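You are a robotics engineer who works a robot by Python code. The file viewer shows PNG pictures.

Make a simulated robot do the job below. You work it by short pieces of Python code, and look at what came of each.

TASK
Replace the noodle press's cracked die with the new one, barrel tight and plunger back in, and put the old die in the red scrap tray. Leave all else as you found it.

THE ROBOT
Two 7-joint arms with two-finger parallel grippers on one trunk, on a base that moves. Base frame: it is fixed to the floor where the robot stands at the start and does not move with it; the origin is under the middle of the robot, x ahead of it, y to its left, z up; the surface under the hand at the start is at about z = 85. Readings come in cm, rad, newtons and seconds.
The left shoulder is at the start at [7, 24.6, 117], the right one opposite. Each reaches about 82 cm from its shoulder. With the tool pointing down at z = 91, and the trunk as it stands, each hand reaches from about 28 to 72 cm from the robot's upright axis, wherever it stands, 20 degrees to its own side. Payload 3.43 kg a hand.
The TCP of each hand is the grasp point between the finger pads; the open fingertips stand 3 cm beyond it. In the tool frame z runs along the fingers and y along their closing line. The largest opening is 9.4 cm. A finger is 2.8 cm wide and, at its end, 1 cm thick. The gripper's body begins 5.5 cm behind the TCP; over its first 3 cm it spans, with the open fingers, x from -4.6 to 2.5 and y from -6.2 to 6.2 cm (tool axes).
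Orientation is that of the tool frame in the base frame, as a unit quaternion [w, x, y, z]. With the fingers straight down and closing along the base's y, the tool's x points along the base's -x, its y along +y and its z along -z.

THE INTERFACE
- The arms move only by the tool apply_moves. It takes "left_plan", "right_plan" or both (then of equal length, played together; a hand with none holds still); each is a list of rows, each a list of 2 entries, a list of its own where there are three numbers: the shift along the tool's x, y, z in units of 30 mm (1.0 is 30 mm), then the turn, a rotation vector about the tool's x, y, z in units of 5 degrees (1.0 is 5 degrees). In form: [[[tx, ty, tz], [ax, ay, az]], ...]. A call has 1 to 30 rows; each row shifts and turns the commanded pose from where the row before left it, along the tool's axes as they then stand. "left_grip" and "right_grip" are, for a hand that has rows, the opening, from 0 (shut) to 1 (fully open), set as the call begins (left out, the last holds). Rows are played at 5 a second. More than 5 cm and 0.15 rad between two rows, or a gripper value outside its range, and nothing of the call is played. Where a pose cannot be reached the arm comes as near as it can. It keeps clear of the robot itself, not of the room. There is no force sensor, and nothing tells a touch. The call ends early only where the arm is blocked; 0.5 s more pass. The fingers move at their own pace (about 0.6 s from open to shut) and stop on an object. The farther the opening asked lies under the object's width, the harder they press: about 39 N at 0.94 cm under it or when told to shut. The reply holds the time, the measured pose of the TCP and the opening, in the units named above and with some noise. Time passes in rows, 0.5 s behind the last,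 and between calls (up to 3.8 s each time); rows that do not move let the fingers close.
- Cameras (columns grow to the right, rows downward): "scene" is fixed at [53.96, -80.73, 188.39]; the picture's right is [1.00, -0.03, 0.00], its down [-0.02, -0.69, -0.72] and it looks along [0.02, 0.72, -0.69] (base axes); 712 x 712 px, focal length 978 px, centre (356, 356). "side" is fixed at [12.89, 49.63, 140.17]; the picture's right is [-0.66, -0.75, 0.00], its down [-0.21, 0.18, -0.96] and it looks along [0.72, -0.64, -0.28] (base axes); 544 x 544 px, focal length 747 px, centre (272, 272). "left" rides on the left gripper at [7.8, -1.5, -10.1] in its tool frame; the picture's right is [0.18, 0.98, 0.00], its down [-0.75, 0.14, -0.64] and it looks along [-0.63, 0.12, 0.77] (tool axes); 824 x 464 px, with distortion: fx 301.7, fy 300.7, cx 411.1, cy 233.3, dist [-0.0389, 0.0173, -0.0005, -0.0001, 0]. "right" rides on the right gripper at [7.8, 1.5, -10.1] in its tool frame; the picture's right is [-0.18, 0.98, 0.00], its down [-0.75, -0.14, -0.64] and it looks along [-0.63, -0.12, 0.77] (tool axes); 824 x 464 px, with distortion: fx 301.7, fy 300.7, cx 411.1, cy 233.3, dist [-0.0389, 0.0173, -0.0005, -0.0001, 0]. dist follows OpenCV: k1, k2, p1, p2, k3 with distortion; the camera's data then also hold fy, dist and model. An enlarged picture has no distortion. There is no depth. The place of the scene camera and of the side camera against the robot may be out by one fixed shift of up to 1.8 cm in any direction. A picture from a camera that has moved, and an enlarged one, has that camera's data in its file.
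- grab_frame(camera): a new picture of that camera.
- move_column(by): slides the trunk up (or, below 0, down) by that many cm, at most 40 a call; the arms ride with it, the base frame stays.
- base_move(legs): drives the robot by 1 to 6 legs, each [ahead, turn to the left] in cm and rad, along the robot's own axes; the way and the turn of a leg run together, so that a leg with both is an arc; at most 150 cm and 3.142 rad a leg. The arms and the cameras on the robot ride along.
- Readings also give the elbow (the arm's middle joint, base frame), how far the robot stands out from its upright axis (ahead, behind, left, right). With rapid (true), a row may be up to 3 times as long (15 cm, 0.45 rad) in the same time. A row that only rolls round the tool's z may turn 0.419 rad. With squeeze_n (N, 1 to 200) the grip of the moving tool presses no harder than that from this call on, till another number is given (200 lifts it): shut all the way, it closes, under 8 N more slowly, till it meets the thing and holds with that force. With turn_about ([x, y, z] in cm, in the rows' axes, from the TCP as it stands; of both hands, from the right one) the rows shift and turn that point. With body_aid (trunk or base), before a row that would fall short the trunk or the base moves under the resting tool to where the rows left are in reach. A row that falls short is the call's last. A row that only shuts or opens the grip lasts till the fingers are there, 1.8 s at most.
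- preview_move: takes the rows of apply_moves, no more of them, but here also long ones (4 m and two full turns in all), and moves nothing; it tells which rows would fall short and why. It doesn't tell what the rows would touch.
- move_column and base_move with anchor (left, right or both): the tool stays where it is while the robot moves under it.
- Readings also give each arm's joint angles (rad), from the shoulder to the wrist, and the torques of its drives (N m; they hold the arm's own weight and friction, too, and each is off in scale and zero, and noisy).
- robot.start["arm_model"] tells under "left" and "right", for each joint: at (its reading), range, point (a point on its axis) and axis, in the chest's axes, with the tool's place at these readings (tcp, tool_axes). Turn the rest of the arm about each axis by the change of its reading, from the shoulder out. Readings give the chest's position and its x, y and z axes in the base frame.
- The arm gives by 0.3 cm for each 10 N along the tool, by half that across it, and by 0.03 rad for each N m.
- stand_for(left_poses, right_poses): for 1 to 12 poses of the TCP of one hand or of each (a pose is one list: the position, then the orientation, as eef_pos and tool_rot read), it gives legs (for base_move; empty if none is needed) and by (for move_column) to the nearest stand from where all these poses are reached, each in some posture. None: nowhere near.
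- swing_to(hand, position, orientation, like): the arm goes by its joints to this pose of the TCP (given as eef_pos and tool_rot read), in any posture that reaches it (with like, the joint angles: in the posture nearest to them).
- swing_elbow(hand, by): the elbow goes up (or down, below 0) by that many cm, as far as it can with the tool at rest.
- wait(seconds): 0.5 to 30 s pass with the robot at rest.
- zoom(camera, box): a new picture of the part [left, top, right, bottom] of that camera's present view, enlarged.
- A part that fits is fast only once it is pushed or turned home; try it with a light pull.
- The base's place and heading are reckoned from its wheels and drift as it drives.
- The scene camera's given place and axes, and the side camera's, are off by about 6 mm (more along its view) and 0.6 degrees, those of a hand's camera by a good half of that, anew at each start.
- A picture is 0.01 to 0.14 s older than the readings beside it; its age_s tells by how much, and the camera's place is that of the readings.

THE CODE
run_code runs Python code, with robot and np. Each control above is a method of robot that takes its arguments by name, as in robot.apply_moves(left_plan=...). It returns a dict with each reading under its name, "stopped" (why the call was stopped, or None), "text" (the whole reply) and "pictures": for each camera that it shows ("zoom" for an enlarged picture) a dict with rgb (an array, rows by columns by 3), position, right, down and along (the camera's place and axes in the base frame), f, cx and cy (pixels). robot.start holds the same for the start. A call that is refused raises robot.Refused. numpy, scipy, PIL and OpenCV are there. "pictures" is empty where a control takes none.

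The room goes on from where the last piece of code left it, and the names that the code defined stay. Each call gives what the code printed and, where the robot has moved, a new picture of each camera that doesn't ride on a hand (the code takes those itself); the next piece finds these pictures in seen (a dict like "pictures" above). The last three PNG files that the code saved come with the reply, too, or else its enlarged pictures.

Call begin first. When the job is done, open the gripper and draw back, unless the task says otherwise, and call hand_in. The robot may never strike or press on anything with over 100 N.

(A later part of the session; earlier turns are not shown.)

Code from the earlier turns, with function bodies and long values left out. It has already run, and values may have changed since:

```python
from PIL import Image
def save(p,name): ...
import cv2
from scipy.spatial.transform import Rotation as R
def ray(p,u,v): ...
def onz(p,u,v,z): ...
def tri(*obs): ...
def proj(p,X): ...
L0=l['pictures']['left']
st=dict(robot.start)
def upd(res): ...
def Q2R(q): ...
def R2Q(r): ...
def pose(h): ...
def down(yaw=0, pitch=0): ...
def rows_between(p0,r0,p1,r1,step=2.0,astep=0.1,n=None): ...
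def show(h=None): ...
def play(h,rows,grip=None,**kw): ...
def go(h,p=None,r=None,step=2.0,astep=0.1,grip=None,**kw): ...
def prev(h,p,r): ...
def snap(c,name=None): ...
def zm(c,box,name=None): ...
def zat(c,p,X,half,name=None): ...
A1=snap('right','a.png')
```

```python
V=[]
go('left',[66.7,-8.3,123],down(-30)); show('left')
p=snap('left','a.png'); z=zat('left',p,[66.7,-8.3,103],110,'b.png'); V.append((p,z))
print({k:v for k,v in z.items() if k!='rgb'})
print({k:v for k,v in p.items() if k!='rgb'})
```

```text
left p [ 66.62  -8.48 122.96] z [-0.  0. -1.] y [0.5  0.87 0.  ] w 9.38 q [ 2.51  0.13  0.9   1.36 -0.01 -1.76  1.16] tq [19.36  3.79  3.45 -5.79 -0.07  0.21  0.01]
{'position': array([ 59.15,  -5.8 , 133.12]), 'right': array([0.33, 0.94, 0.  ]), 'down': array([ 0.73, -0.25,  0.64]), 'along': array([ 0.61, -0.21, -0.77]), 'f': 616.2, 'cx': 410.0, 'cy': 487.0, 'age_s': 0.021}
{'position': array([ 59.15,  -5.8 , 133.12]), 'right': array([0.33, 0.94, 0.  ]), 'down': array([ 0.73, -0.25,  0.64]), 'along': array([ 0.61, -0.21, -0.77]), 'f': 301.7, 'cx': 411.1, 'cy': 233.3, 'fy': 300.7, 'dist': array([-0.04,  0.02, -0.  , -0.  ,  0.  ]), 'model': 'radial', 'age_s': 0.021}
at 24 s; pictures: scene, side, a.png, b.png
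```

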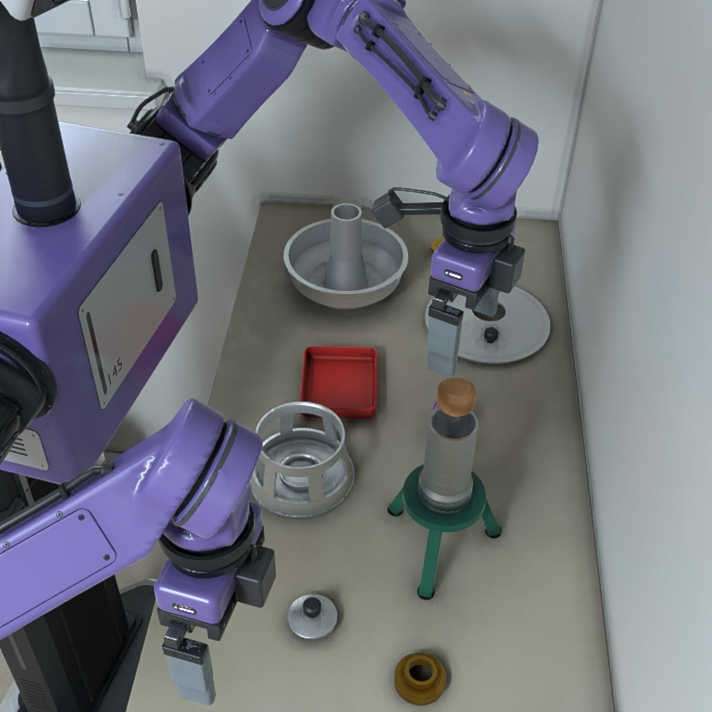

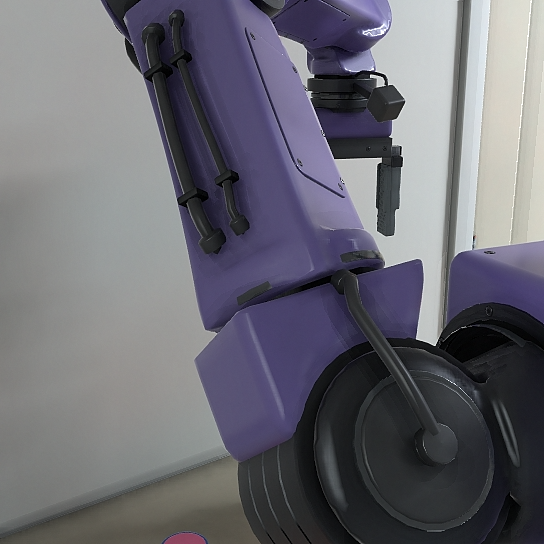

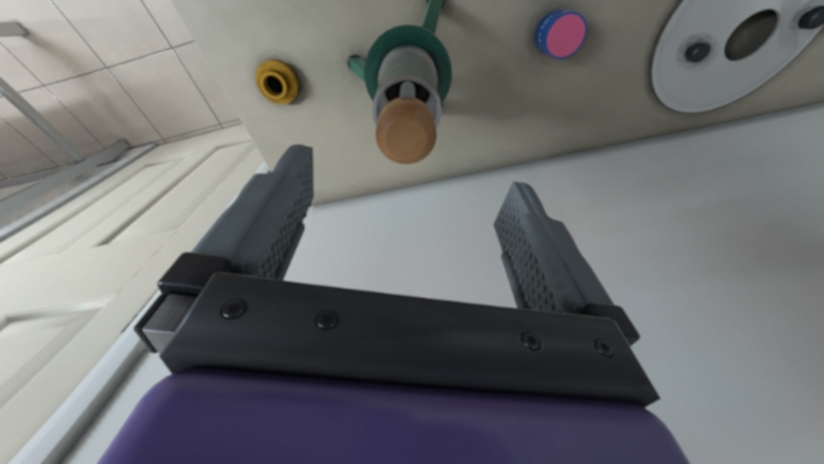

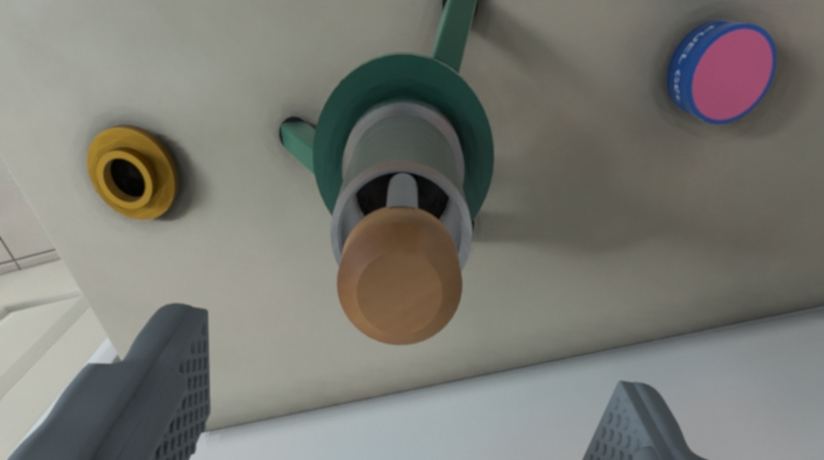

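```python
def zat(c,p,X,half,name=None):
    u,v=proj(p,X)[0]; H,W=p['rgb'].shape[:2]; hw=half*W/H
    u=min(max(u,hw),W-hw);v=min(max(v,half),H-half)
    return zm(c,[u-hw,v-half,u+hw,v+half],name)
V=[]
for yw in (-30,55,-120,-210):
    if yw==-120: go('left',[66.7,-8.3,123],down(-30),astep=0.14)
    go('left',[66.7,-8.3,123],down(yw),astep=0.14); upd(robot.wait(seconds=0.5)); show('left')
    p=snap('left'); z=zat('left',p,[66.7,-8.3,106],80); V.append((p,z,pose('left')))
def mosaic(ims,name,cols=2):
    ims=[i['rgb'] if isinstance(i,dict) else i for i in ims]
    while len(ims)%cols: ims.append(np.zeros_like(ims[0]))
    H=max(i.shape[0] for i in ims);W=max(i.shape[1] for i in ims)
    ims=[np.pad(i,((0,H-i.shape[0]),(0,W-i.shape[1]),(0,0))) for i in ims]
    Image.fromarray(np.vstack([np.hstack(ims[i:i+cols]) for i in range(0,len(ims),cols)])).save(name)
mosaic([v[1] for v in V],'a.png')
```

```text
left p [ 66.69  -8.24 123.16] z [ 0.  0. -1.] y [0.51 0.86 0.  ] w 9.38 q [ 2.52  0.14  0.9   1.37 -0.02 -1.75  1.15] tq [18.2   2.93  3.34 -5.76  0.    0.03  0.07]
left p [ 66.82  -8.24 123.  ] z [ 0. -0. -1.] y [-0.82  0.57 -0.  ] w 9.38 q [ 2.71 -0.1   0.55  1.36  0.34 -1.63  2.33] tq [16.86  5.13  0.31 -6.73 -0.03  0.11  0.03]
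left p [ 66.71  -8.36 123.05] z [-0.  0. -1.] y [ 0.87 -0.5  -0.  ] w 9.38 q [ 2.23  0.27  1.3   1.36 -0.27 -2.01 -0.1 ] tq [20.92  1.46  5.29 -4.19  0.02  0.07  0.09]
left p [ 66.71  -8.39 123.06] z [-0.  0. -1.] y [-0.5  -0.87 -0.  ] w 9.38 q [ 1.91  0.29  1.73  1.36 -0.38 -2.41 -1.3 ] tq [22.53  0.5   6.43 -1.76 -0.01  0.12  0.13]
at 37 s; pictures: scene, side, a.png
```

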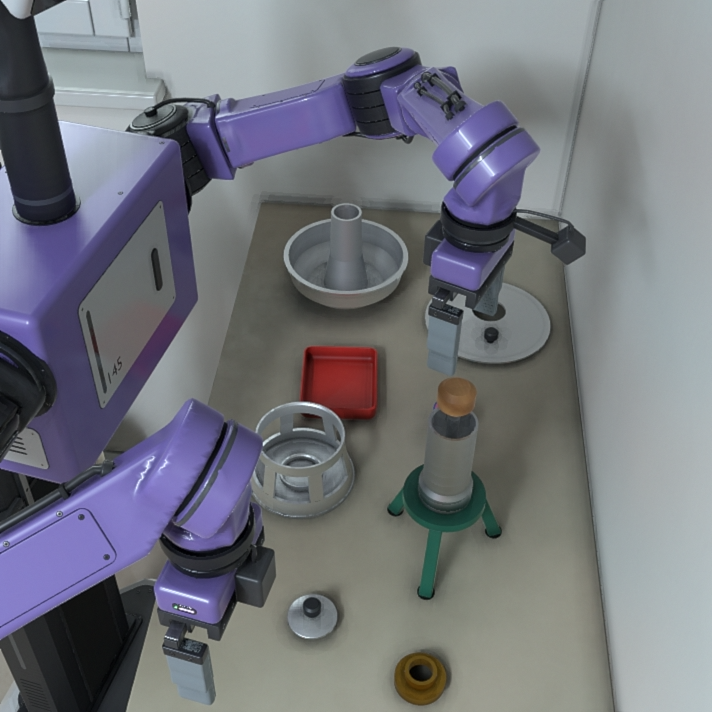

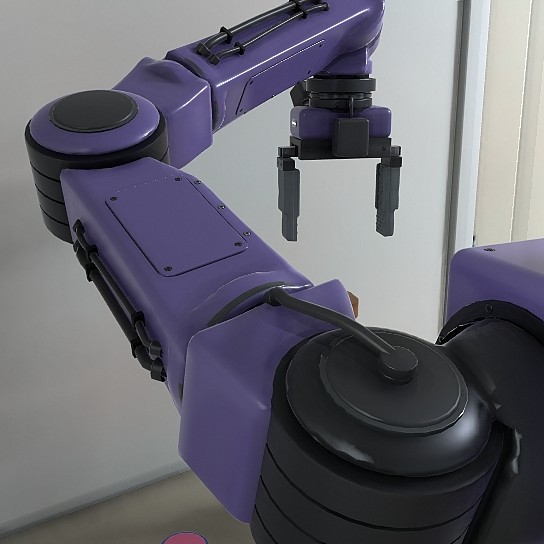

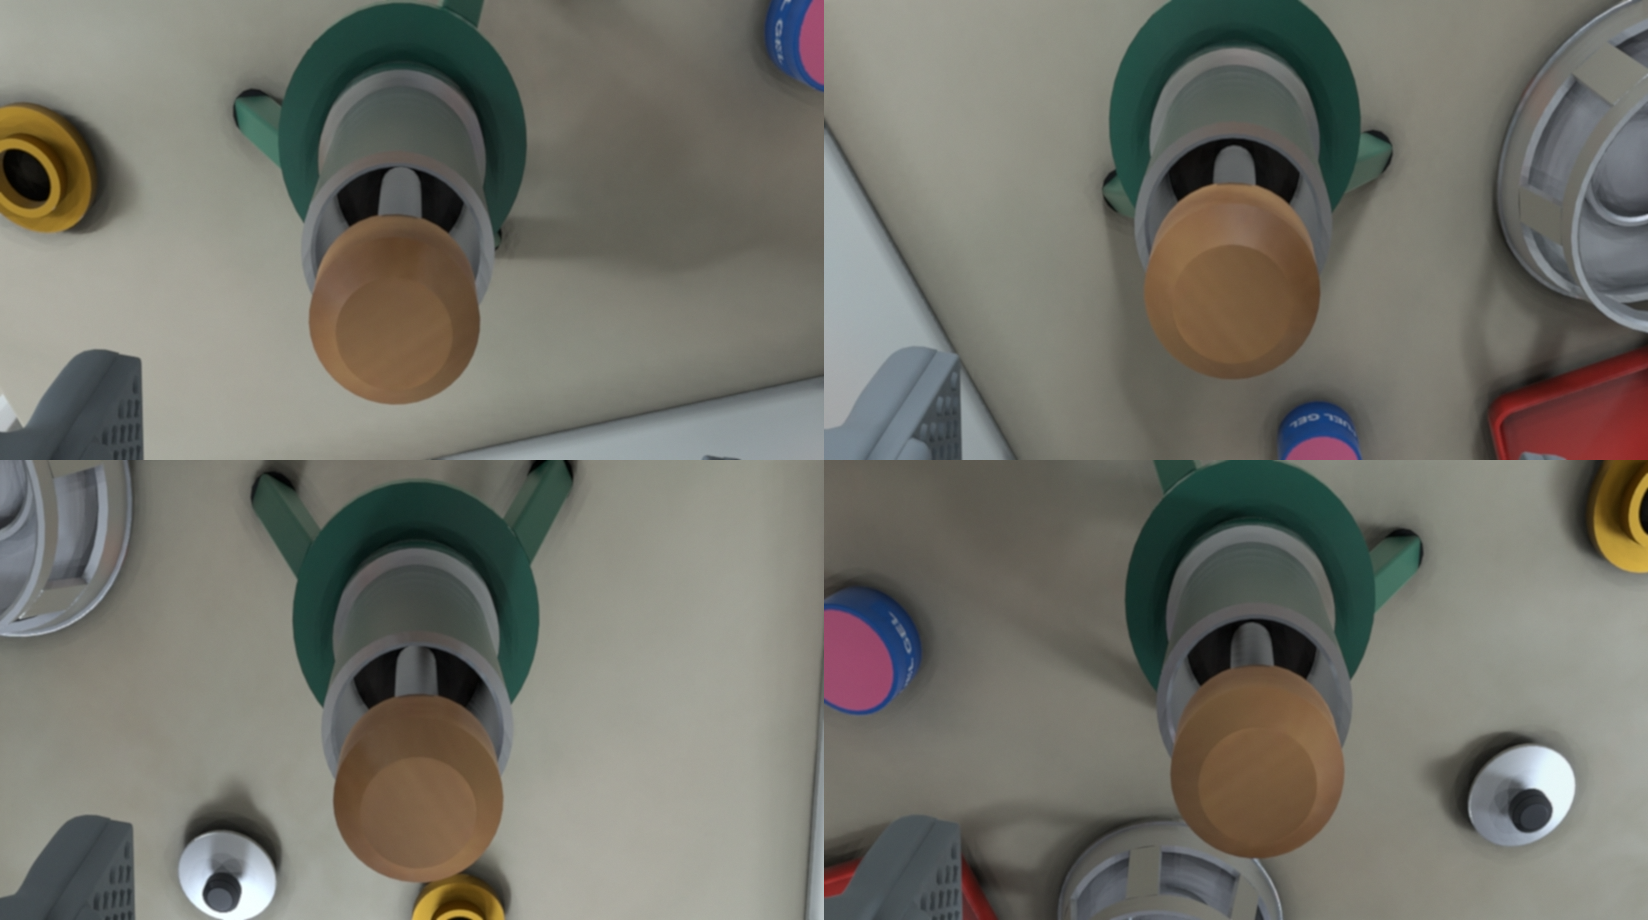

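```python
print(tri((V[0][1],394.5,330),(V[1][1],408,304),(V[2][1],418,352),(V[3][1],433,323)))
from scipy.ndimage import map_coordinates, gaussian_filter
from scipy.optimize import least_squares
CAL={'left':np.zeros(6),'right':np.zeros(6)}
def cal(p,c):
    M=np.stack([p['right'],p['down'],p['along']],1)
    M2=M@R.from_rotvec(c[3:]).as_matrix()
    q=dict(p);q['position']=np.array(p['position'])+M@c[:3];q['right'],q['down'],q['along']=M2.T
    return q
def circ(c,r,th): return np.stack([c[0]+r*np.cos(th),c[1]+r*np.sin(th),c[2]+0*th],1)
def edges(p,c,r,a0=0,a1=360,n=60,w=8,thr=2.0):
    # angles measured from the direction toward the camera
    b=np.arctan2(p['position'][1]-c[1],p['position'][0]-c[0])
    th=b+np.radians(np.linspace(a0,a1,n))
    U=proj(p,circ(c,r,th));T=proj(p,circ(c,r,th+0.01))-U;T/=np.linalg.norm(T,axis=1)[:,None];N=np.stack([T[:,1],-T[:,0]],1)
    im=gaussian_filter(p['rgb'].astype(float),(1,1,0));H,W=im.shape[:2]
    s=np.arange(-w,w+.01,0.25);out=[]
    for u,nn,tt in zip(U,N,T):
        if not(w+2<u[0]<W-w-2 and w+2<u[1]<H-w-2): continue
        pr=0
        for k in(-2,0,2):
            P=u+s[:,None]*nn+k*tt
            pr=pr+np.stack([map_coordinates(im[...,ch],[P[:,1],P[:,0]],order=1) for ch in range(3)],1)/3
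        g=np.linalg.norm(pr[4:]-pr[:-4],axis=1);i=g.argmax()
        if g[i]>thr and 0<i<len(g)-1: out.append(u+s[i+2]*nn)
    return np.array(out).reshape(-1,2)
def rays(p,U):
    U=np.array(U,float).reshape(-1,2)
    if p.get('dist') is not None:
        K=np.array([[p['f'],0,p['cx']],[0,p.get('fy',p['f']),p['cy']],[0,0,1]])
        xy=cv2.undistortPoints(U[:,None,:],K,np.array(p['dist'],float))[:,0]
    else: xy=(U-[p['cx'],p['cy']])/p['f']
    return xy[:,:1]*p['right']+xy[:,1:]*p['down']+p['along']
def cres(p,U,c,r):
    d=rays(p,U);o=np.array(p['position']);X=o+d*((c[2]-o[2])/d[:,2])[:,None]
    return np.hypot(X[:,0]-c[0],X[:,1]-c[1])-r
def overlay(p,circles=(),pts=()):
    im=p['rgb'].copy()
    for c,r in circles:
        U=proj(p,circ(c,r,np.linspace(0,2*np.pi,90)))
        for u in U: cv2.circle(im,(int(round(u[0])),int(round(u[1]))),1,(255,0,0),-1)
    for U in pts:
        for u in np.array(U).reshape(-1,2): cv2.circle(im,(int(round(u[0])),int(round(u[1]))),1,(0,255,255),-1)
    return im
def fitc(obs,c,r,fixz=False,fixr=False):
    def f(x):
        cc=[x[0],x[1],c[2] if fixz else x[2]];rr=r if fixr else x[3]
        return np.concatenate([cres(p,U,cc,rr) for p,U in obs if len(U)]+[1e-3*(x[2:]-[c[2],r])])
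    s=least_squares(f,[*c,r],loss='cauchy',f_scale=0.05)
    return s.x[:3],s.x[3],float(np.median(np.abs(s.fun)))
K0=tri((V[0][1],394.5,330),(V[1][1],408,304),(V[2][1],418,352),(V[3][1],433,323))[0]
mosaic([overlay(v[1],[(K0,1.35),([K0[0],K0[1],K0[2]-5.6],2.7),([K0[0],K0[1],95.3],4.9)]) for v in V],'a.png')
```

```text
(array([ 66.6 ,  -8.82, 113.4 ]), [0.11, 0.07, 0.13, 0.02])
at 37 s; pictures: a.png
```

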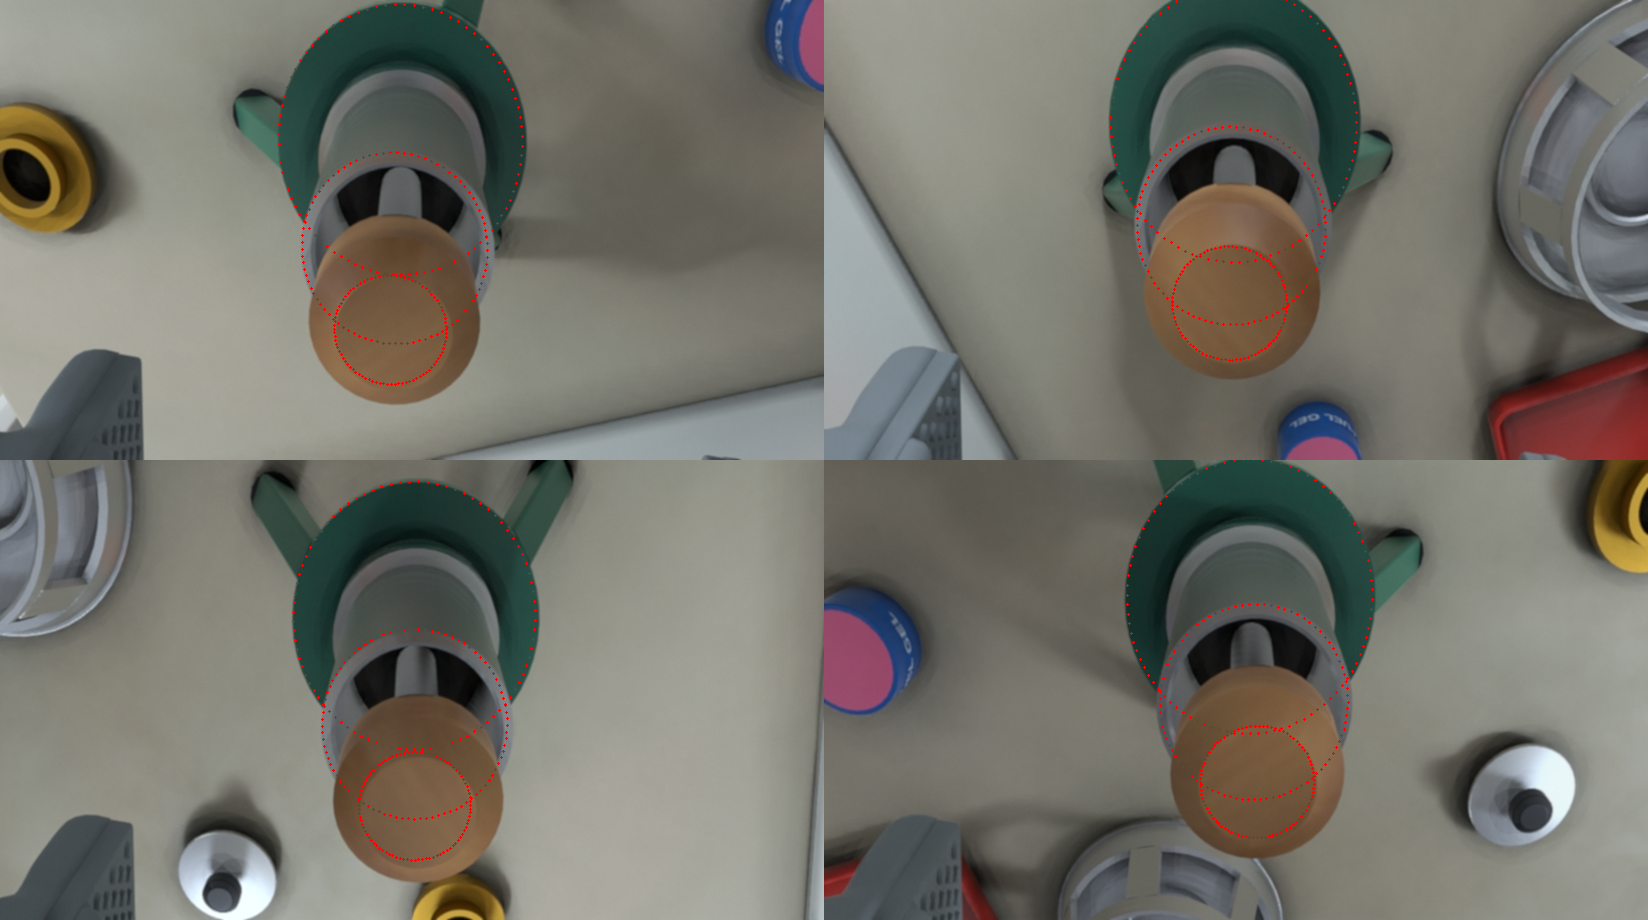

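```python
go('left',[68,8,124],down(-60),astep=0.14)
go('left',[66,20,112],down(45),astep=0.14,step=3); upd(robot.wait(seconds=0.5))
W=[snap('left')]
go('left',[72,44,104],down(70),astep=0.14,step=3); upd(robot.wait(seconds=0.5)); show('left')
p=snap('left'); z=zat('left',p,[73,52,86],50,'b.png'); W.append(p); DV=[z]
mosaic(W,'a.png')
```

```text
left p [ 71.85  43.93 103.79] z [-0. -0. -1.] y [-0.94  0.34  0.  ] w 9.38 q [ 2.52  1.81  0.82  1.81 -0.9  -2.27  2.42] tq [  8.72 -10.97   7.09   0.79  -0.01   0.14   0.07]
at 49 s; pictures: scene, side, b.png, a.png
```

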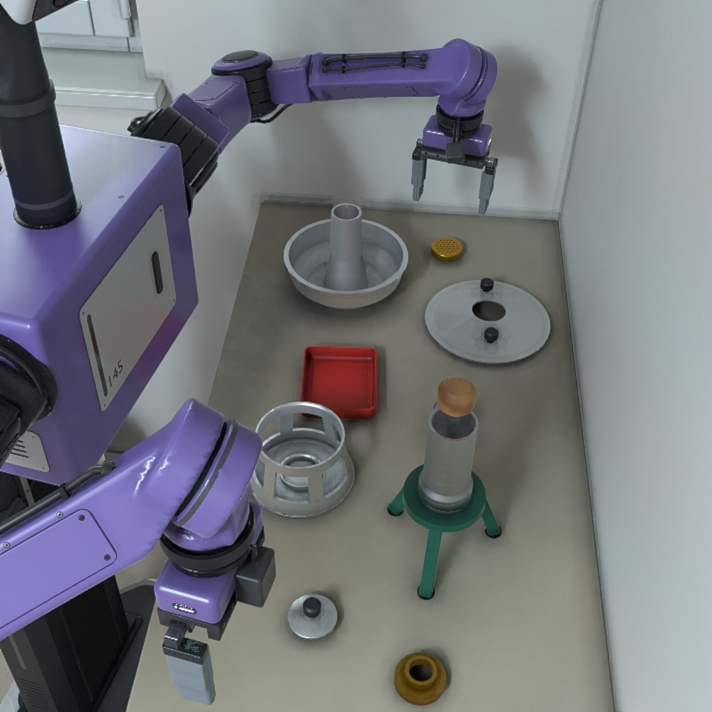

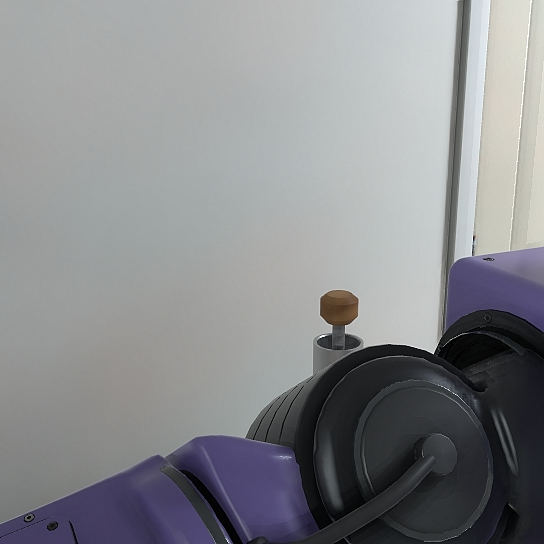

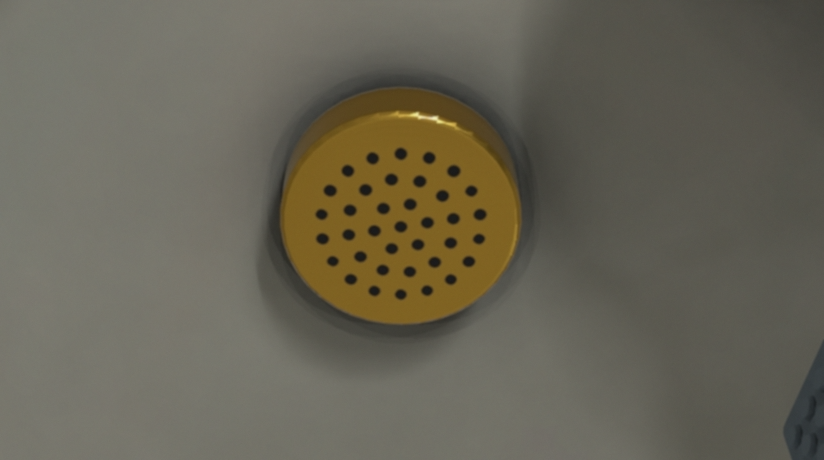

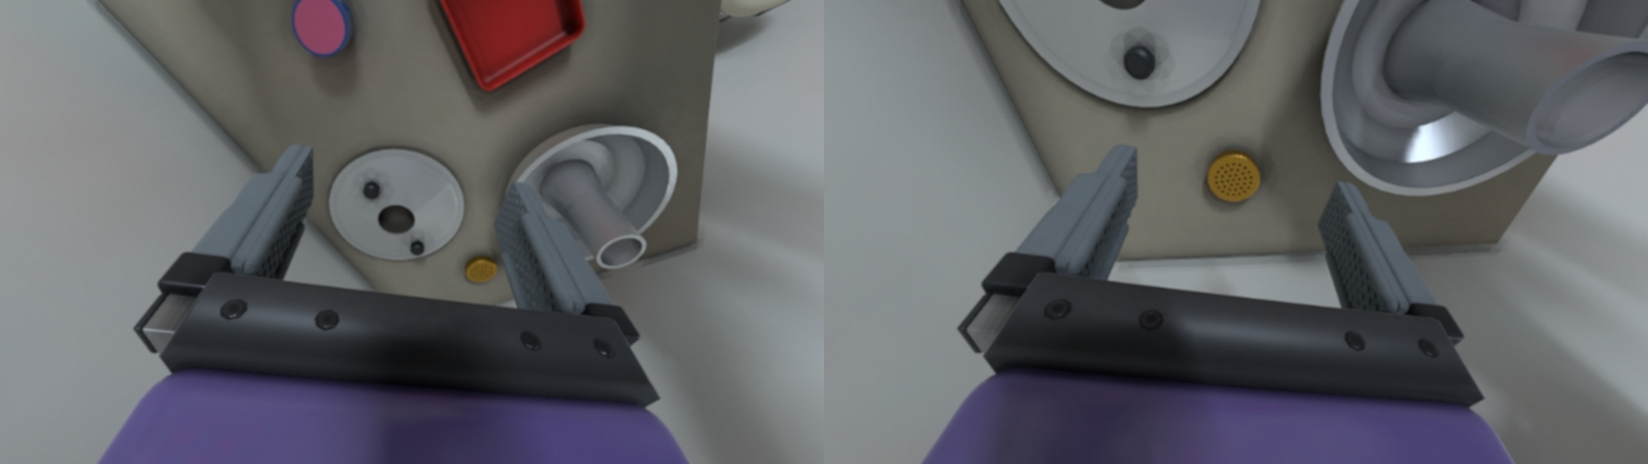

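```python
print(st['left_elbow'])
print('chimney',tri((W[0],621,251),(W[1],1602-824,101),(L0,607,103)))
print('corner',onz(W[1],1499-824,247,85),onz(W[1],1115-824,263,85))
print('bowl rim',[onz(W[1],u-824,v,93) for u,v in [(1322,100),(1350,170),(1420,195),(1345,0)]])
res=upd(robot.swing_elbow(hand='left',by=10)); print(st['left_elbow']); show('left')
```

```text
[40.59, 53.36, 115.76]
chimney (array([ 55.62,  42.43, 100.37]), [0.1, 0.05, 0.14])
corner [40.22 67.8  85.  ] [91.31 62.5  85.  ]
bowl rim [array([65.85, 42.84, 93.  ]), array([63.6 , 48.41, 93.  ]), array([57.66, 51.64, 93.  ]), array([64.69, 37.65, 93.  ])]
[40.05, 53.2, 124.99]
left p [ 71.89  43.9  103.78] z [-0. -0. -1.] y [-0.94  0.34  0.  ] w 9.38 q [ 0.87  1.78  2.21  1.81 -0.88 -1.8   2.17] tq [ 7.89  8.37  7.5  -1.41  0.    0.27  0.03]
at 51 s; pictures: scene, side
```

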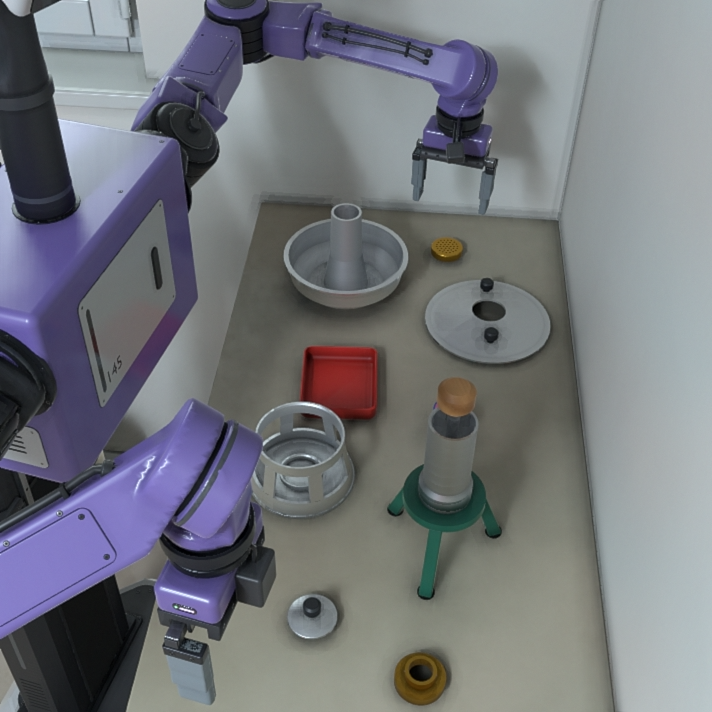

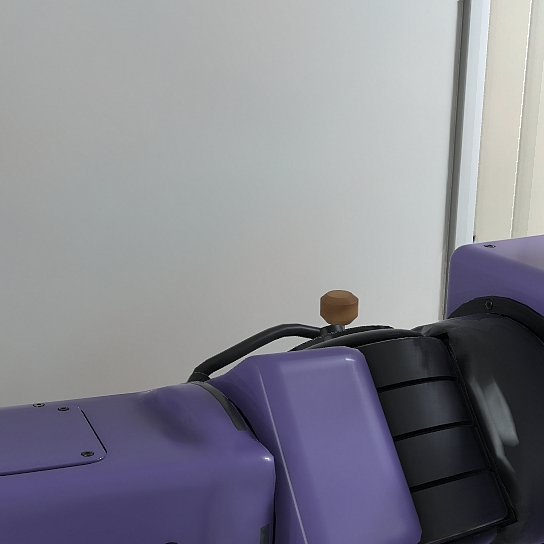

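```python
D=onz(DV[0],401,227,86.5); print(D)
for pp,rr in [([73,51.5,96],down(80)),([73,47,100],down(80,25)),([75,49,103],down(0)),([76,47,103],down(-60)),([74,50,110],down(30,-12))]:
    go('left',pp,rr,astep=0.12); upd(robot.wait(seconds=0.5)); print(st['left_elbow'],st['left_joint angles'])
    p=snap('left'); DV.append(zat('left',p,D,45))
mosaic(DV,'a.png')
```

```text
[73.17 51.56 86.5 ]
[40.68, 53.83, 123.53] [0.82, 1.754, 2.049, 1.578, -0.99, -1.555, 1.998]
[41.39, 53.1, 123.0] [0.803, 1.709, 2.176, 1.906, -1.335, -1.887, 2.567]
[41.57, 53.75, 122.87] [1.044, 1.693, 2.063, 1.581, -0.915, -1.864, 0.805]
[43.02, 52.91, 122.1] [1.143, 1.628, 1.993, 1.574, -0.935, -1.904, -0.171]
[44.39, 51.97, 121.74] [1.314, 1.567, 2.037, 1.374, -0.485, -2.529, 1.67]
at 66 s; pictures: scene, side, a.png
```

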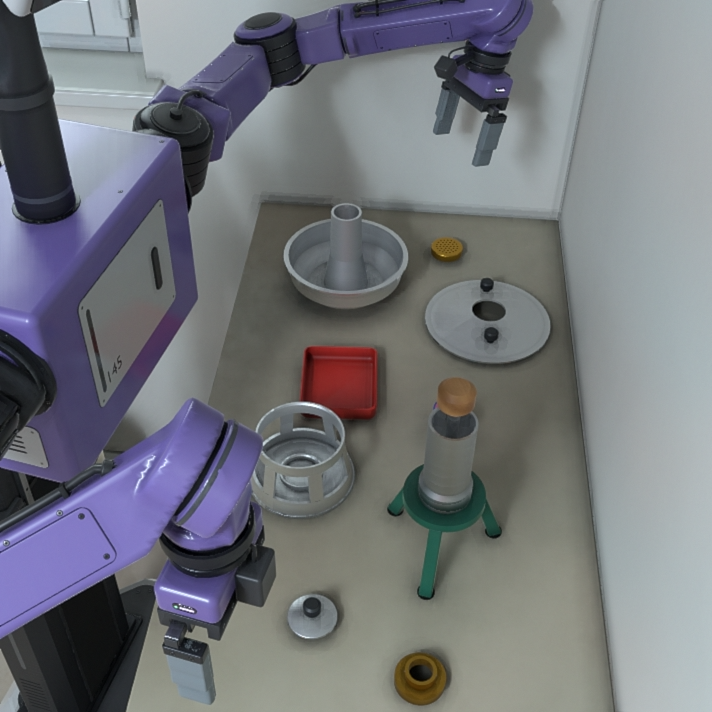

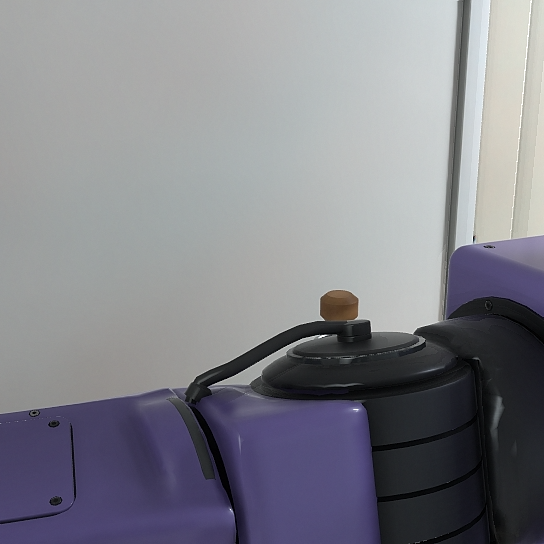

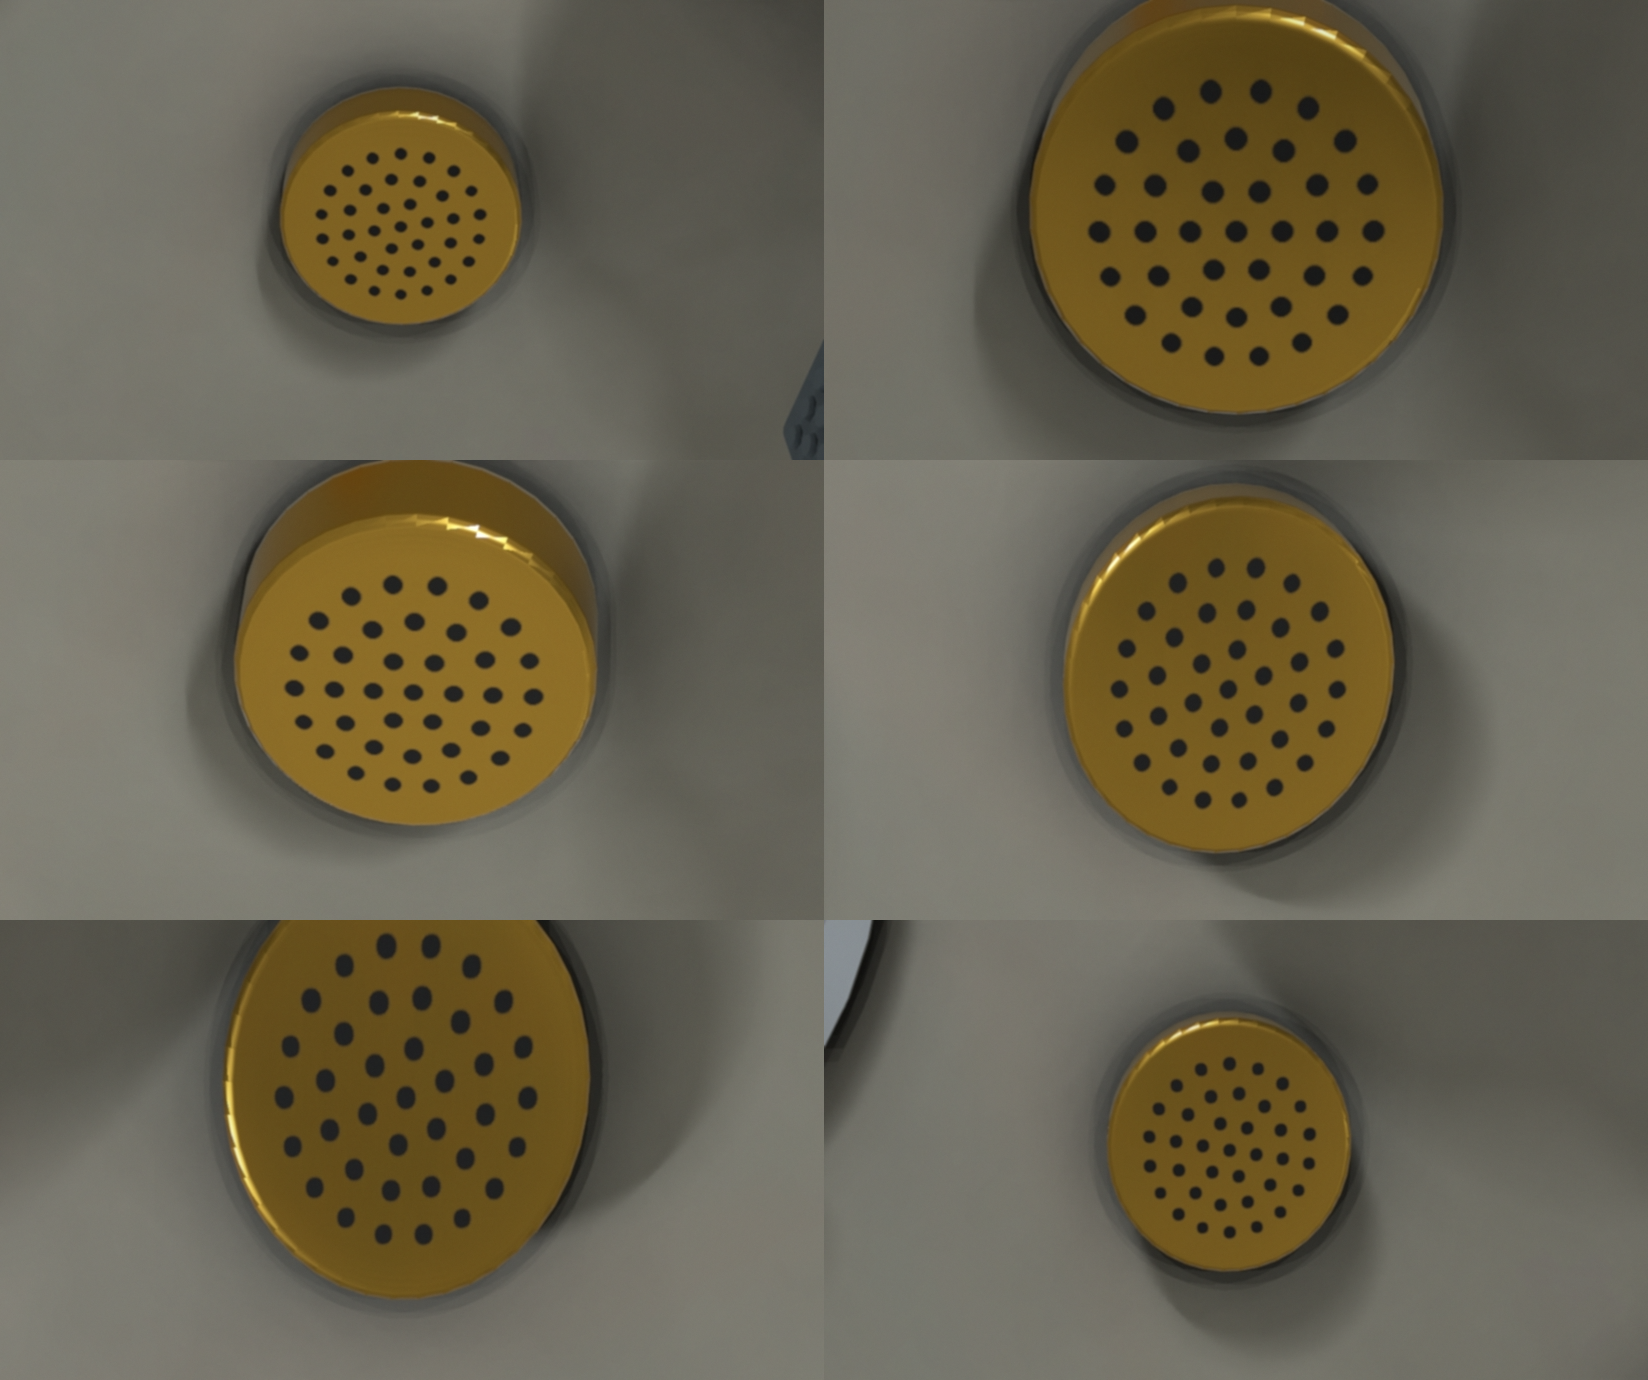

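```python
cen=[(401,227),(1236.5-824,231.5),(413.5,692-460),(1228.5-824,689.5-460),(406,1098-920),(1230-824,1150-920)]
print(tri(*[(p,u,v) for p,(u,v) in zip(DV,cen)]))
kn=[(394.5,330),(408,304),(418,352),(433,323)]
def holes(p):
    g=p['rgb'].astype(int); m=((g[...,0]<62)&(g[...,1]<55)).astype(np.uint8)
    n,lab,s,c=cv2.connectedComponentsWithStats(m)
    return np.array([c[i] for i in range(1,n) if 30<s[i,4]<700 and s[i,4]>0.6*s[i,2]*s[i,3]])
HO=[holes(p) for p in DV]; print([len(h) for h in HO])
def ring3(p,h,c0):
    X=np.array([onz(p,u,v,86.4) for u,v in h]);C=onz(p,*c0,86.4);d=np.linalg.norm(X-C,axis=1)
    return h[(d>1.35)&(d<1.9)]
R3=[ring3(p,h,c) for p,h,c in zip(DV,HO,cen)];print([len(h) for h in R3])
def f(x):
    c=x[:6];Dp=x[6:9];Kp=x[9:12];rr=x[12];out=[c[:3]/0.3,c[3:]/0.005]
    for p,uv,h in zip(DV,cen,R3):
        q=cal(p,c);o,d=ray(q,*uv);out.append(np.cross(d,Dp-o)/0.09)
        e=cres(q,h,Dp,rr); out.append([e.mean()/0.012])
    for v,uv in zip(V,kn):
        q=cal(v[1],c);o,d=ray(q,*uv);out.append(np.cross(d,Kp-o)/0.09)
    return np.concatenate(out)
s=least_squares(f,[0]*6+list(D)+list(K0)+[1.6]);print(np.round(s.x,4).tolist(),np.sqrt(np.mean(s.fun**2)))
print(np.sqrt(np.diag(np.linalg.inv(s.jac.T@s.jac))).round(3).tolist())
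CAL['left']=s.x[:6];D=s.x[6:9];K0=s.x[9:12]
DC=[cal(p,CAL['left']) for p in DV]
E=[edges(p,D-[0,0,0.1],2.4,100,260,w=10) for p in DC]
print('die top',fitc(list(zip(DC,E)),D-[0,0,0.1],2.4))
E2=[edges(DC[i],D-[0,0,1.4],2.4,-50,50,w=10) for i in (0,2)]
mosaic([overlay(DC[i],[(D,2.4),(D-[0,0,1.4],2.4)],[E[i]]) for i in (0,2)],'a.png')
```

```text
(array([73.17, 51.44, 86.7 ]), [0.02, 0.02, 0.04, 0.05, 0.08, 0.03])
[37, 37, 37, 37, 37, 37]
[18, 18, 18, 18, 18, 18]
[-0.0559, -0.0797, 0.071, -0.0011, 0.0, 0.0004, 73.1929, 51.3966, 86.7207, 66.5959, -8.8201, 113.3243, 1.7875] 0.3127259267715553
[0.097, 0.167, 0.198, 0.004, 0.004, 0.005, 0.05, 0.069, 0.235, 0.047, 0.047, 0.28, 0.02]
die top (array([73.22, 51.51, 86.49]), np.float64(2.6115773204544226), 0.007071668118080243)
at 66 s; pictures: a.png
```

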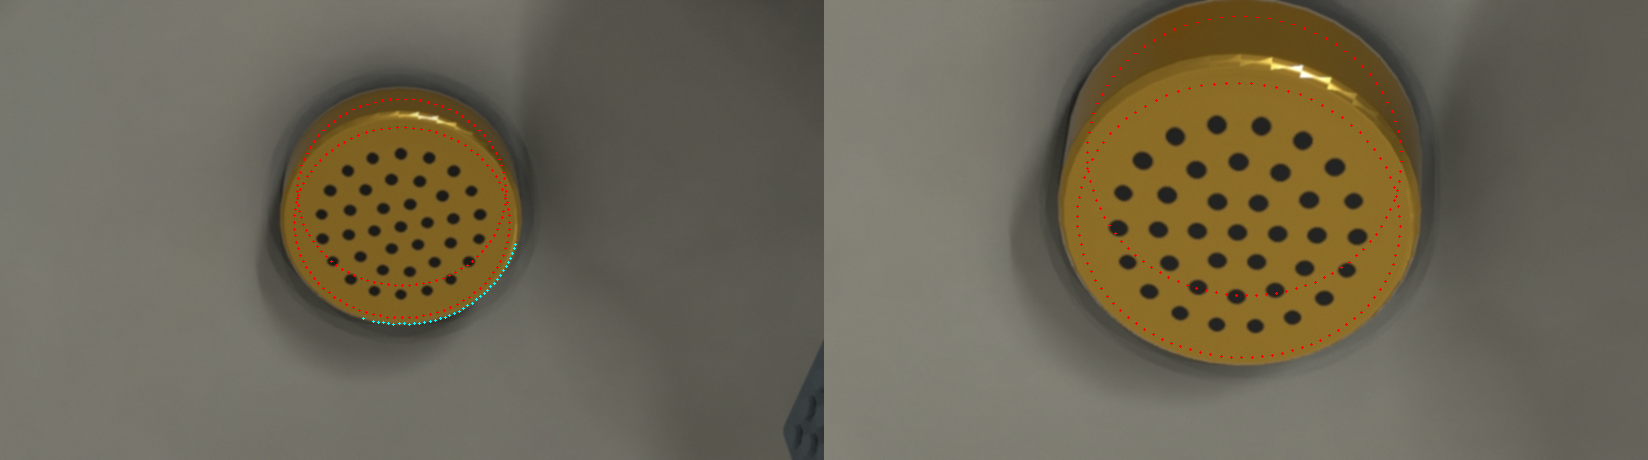

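```python
go('left',[70,30,122],down(-10),step=3); print(st['left_elbow'],st['left_joint angles'])
go('left',[66.6,-8.82,121],down(-30),step=3); print(st['left_elbow']); show('left')
VC=[cal(v[1],CAL['left']) for v in V]
c0=np.array([66.6,-8.82,107.8])
E=[edges(p,c0,2.42,-60,60,w=9) for p in VC]
print('barrel inner',fitc(list(zip(VC,E)),c0,2.42))
c1=np.array([66.6,-8.82,95.3])
E1=[np.vstack([edges(p,c1,4.9,80,125,w=7),edges(p,c1,4.9,-125,-80,w=7)]) for p in VC]
print('plate',fitc(list(zip(VC,E1)),c1,4.9))
print('foot',tri((VC[0],256,111),(VC[2],550,20),(VC[3],579,88)))
p=cal(snap('left'),CAL['left'])
mosaic([overlay(VC[i],[],[E[i],E1[i]]) for i in range(4)],'a.png')
```

```text
[48.32, 49.74, 124.55] [1.901, 1.377, 1.785, 1.855, -0.024, -2.878, 1.993]
OFF by [ 0.29  0.12 -0.41] 0.004
t: 70.9
left_eef_pos: [66.89, -8.7, 120.59]
left_tool_rot: [0.0, 0.257, 0.966, 0.0]
left_width: 9.38
left_joint angles: [1.869, 0.3, 1.716, 1.4, -0.459, -2.332, 1.805]
left_joint torques: [21.48, 1.11, 6.8, -1.89, -0.05, 0.25, 0.05]
left_elbow: [60.75, 22.77, 130.24]
right_eef_pos: [43.91, -39.66, 118.16]
right_tool_rot: [-0.001, 0.154, 0.988, 0.0]
right_width: 9.4
right_joint angles: [2.59, 1.433
[60.75, 22.77, 130.24]
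left p [ 66.89  -8.7  120.59] z [ 0.  0. -1.] y [0.5  0.87 0.  ] w 9.38 q [ 1.87  0.3   1.72  1.4  -0.46 -2.33  1.8 ] tq [21.48  1.11  6.8  -1.89 -0.05  0.25  0.05]
barrel inner (array([ 66.58,  -8.86, 108.2 ]), np.float64(2.4361710434200754), 0.025794084666288075)
plate (array([66.61, -8.79, 95.64]), np.float64(4.950409380858079), 0.010179501111914124)
foot (array([ 67.64, -10.77, 100.24]), [5.21, 7.34, 3.7])
at 71 s; pictures: scene, side, a.png
```

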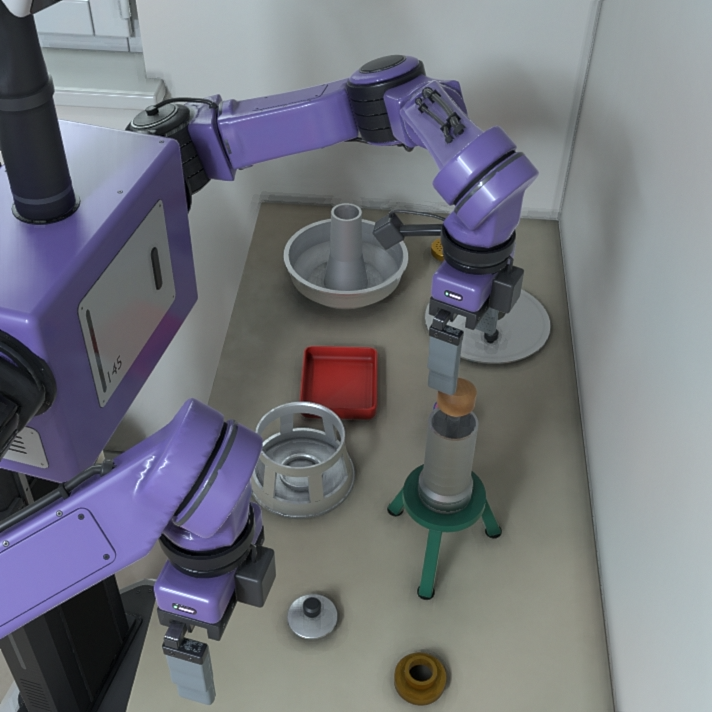

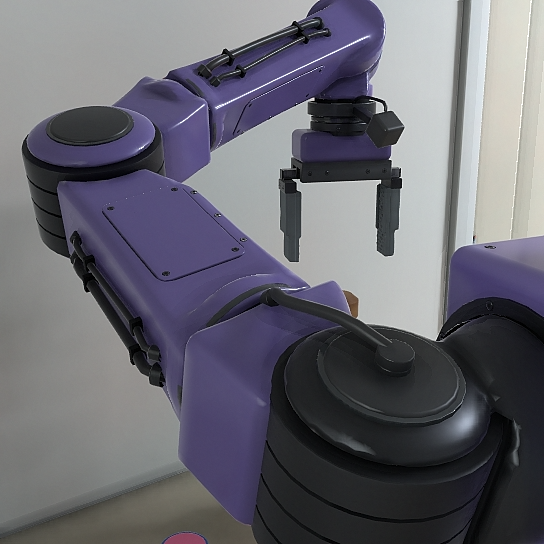

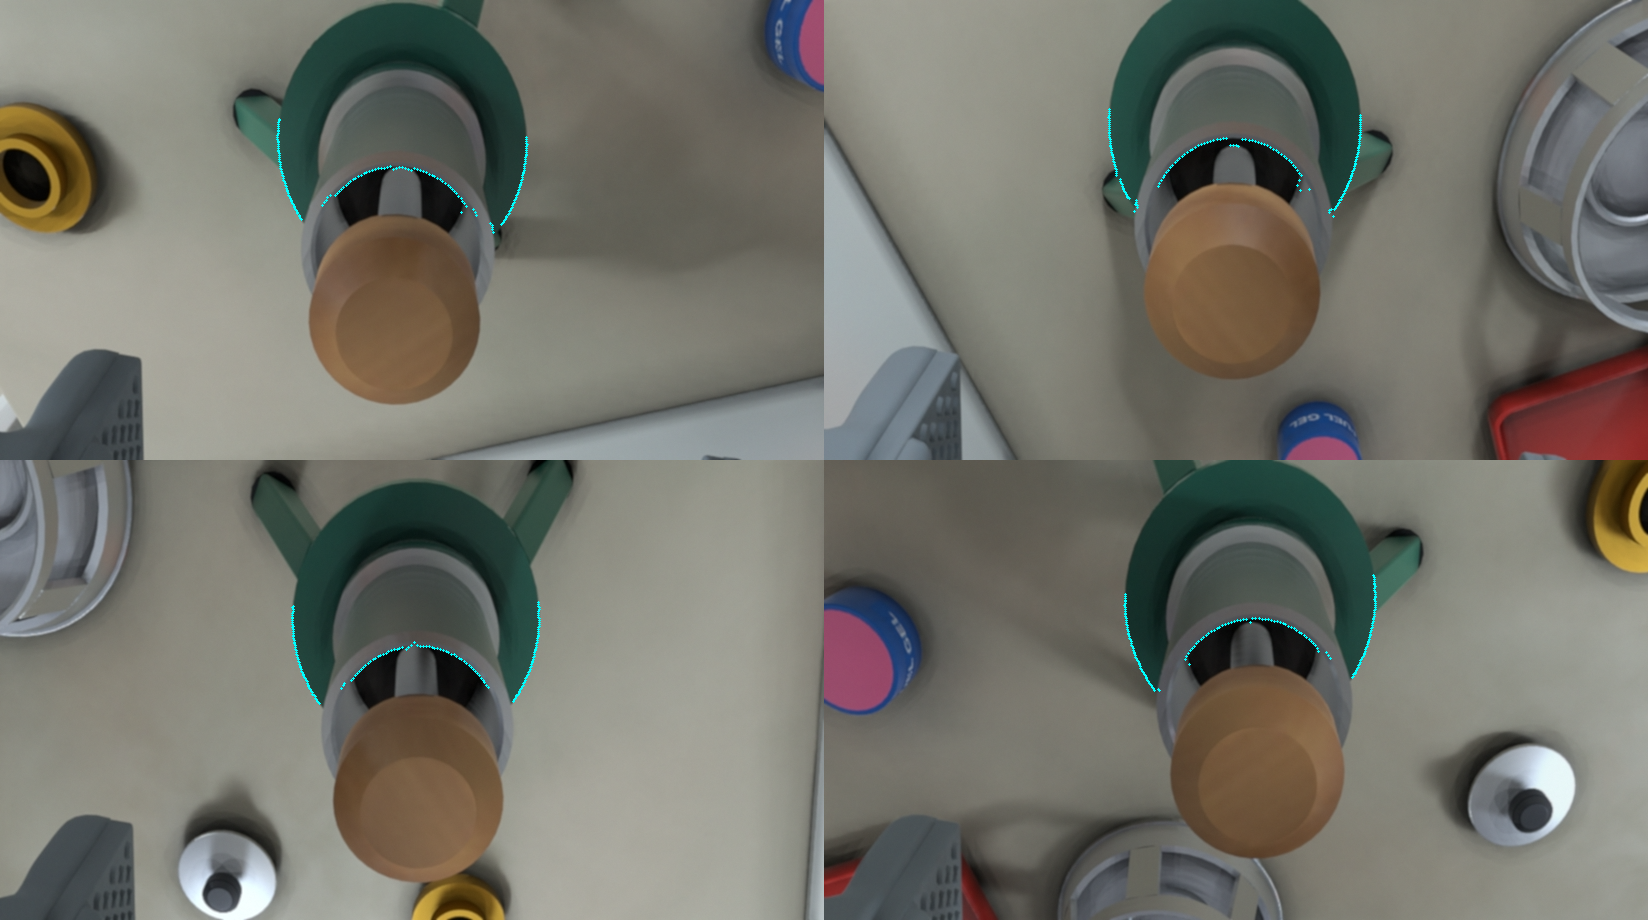

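```python
CMD={}
def meas(h,n=5):
    P=[];Q=[];T=[]
    for i in range(n):
        upd(robot.wait(seconds=0.5)); p,r=pose(h);P.append(p);Q.append(r.as_quat());T.append(st[h+'_joint torques'])
    st[h+'_tq']=np.mean(T,0)
    return np.mean(P,0),R.from_quat(Q).mean()
def sync(h,n=5):
    CMD[h]=meas(h,n); return CMD[h]
def go(h,p=None,r=None,step=2.0,astep=0.1,grip=None,n=None,quiet=False,**kw):
    p0,r0=CMD[h]
    p=p0 if p is None else np.array(p,float); r=r0 if r is None else r
    res=play(h,rows_between(p0,r0,p,r,step,astep,n),grip,**kw)
    CMD[h]=(p,r)
    p2,r2=pose(h)
    e=np.linalg.norm(p2-p);ea=(r2.inv()*r).magnitude()
    if res['stopped']: CMD[h]=(p2,r2); raise RuntimeError('stopped '+str(res['stopped'])+res['text'])
    if (e>0.35 or ea>0.02) and not quiet: print('OFF by',p2-p,round(ea,3))
    return res
def dev(h,n=4):
    p,r=meas(h,n);return p-CMD[h][0],np.degrees((r*CMD[h][1].inv()).as_rotvec())
def grip(h,g,n=4,**kw):
    res=play(h,[[[0,0,0],[0,0,0]]]*n,g,**kw); return st[h+'_width']
print('feet',onz(VC[0],256,111,85.6),onz(VC[2],550,20,85.6),onz(VC[2],273,33,85.6),onz(VC[3],579,88,85.6),onz(VC[1],1372-824,150,85.6))
upd(robot.swing_elbow(hand='left',by=8))
sync('left');sync('right',3)
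AX=np.array([66.6,-8.82])
go('left',[*AX,118],down(-30),grip=0.7); print(dev('left'))
go('left',[*AX,112.4],down(-30),step=1); print(dev('left')); show('left')
snap('left','a.png'); zm('scene',[390,320,520,450],'b.png')
```

```text
feet [ 64.41 -15.78  85.6 ] [73.83 -7.07 85.6 ] [61.54 -3.25 85.6 ] [ 64.71 -16.1   85.6 ] [61.3  -3.66 85.6 ]
(array([-0.05,  0.01,  0.34]), array([-0.11,  0.03, -0.27]))
OFF by [0.09 0.17 0.32] 0.005
(array([0.09, 0.16, 0.28]), array([-0.11,  0.03, -0.27]))
left p [ 66.69  -8.66 112.69] z [-0. -0. -1.] y [ 0.5   0.86 -0.  ] w 6.58 q [ 2.09  0.31  1.23  1.53 -0.54 -1.74  1.42] tq [21.18  1.22  5.97 -3.68  0.04  0.1   0.02]
at 83 s; pictures: scene, side, a.png, b.png
```

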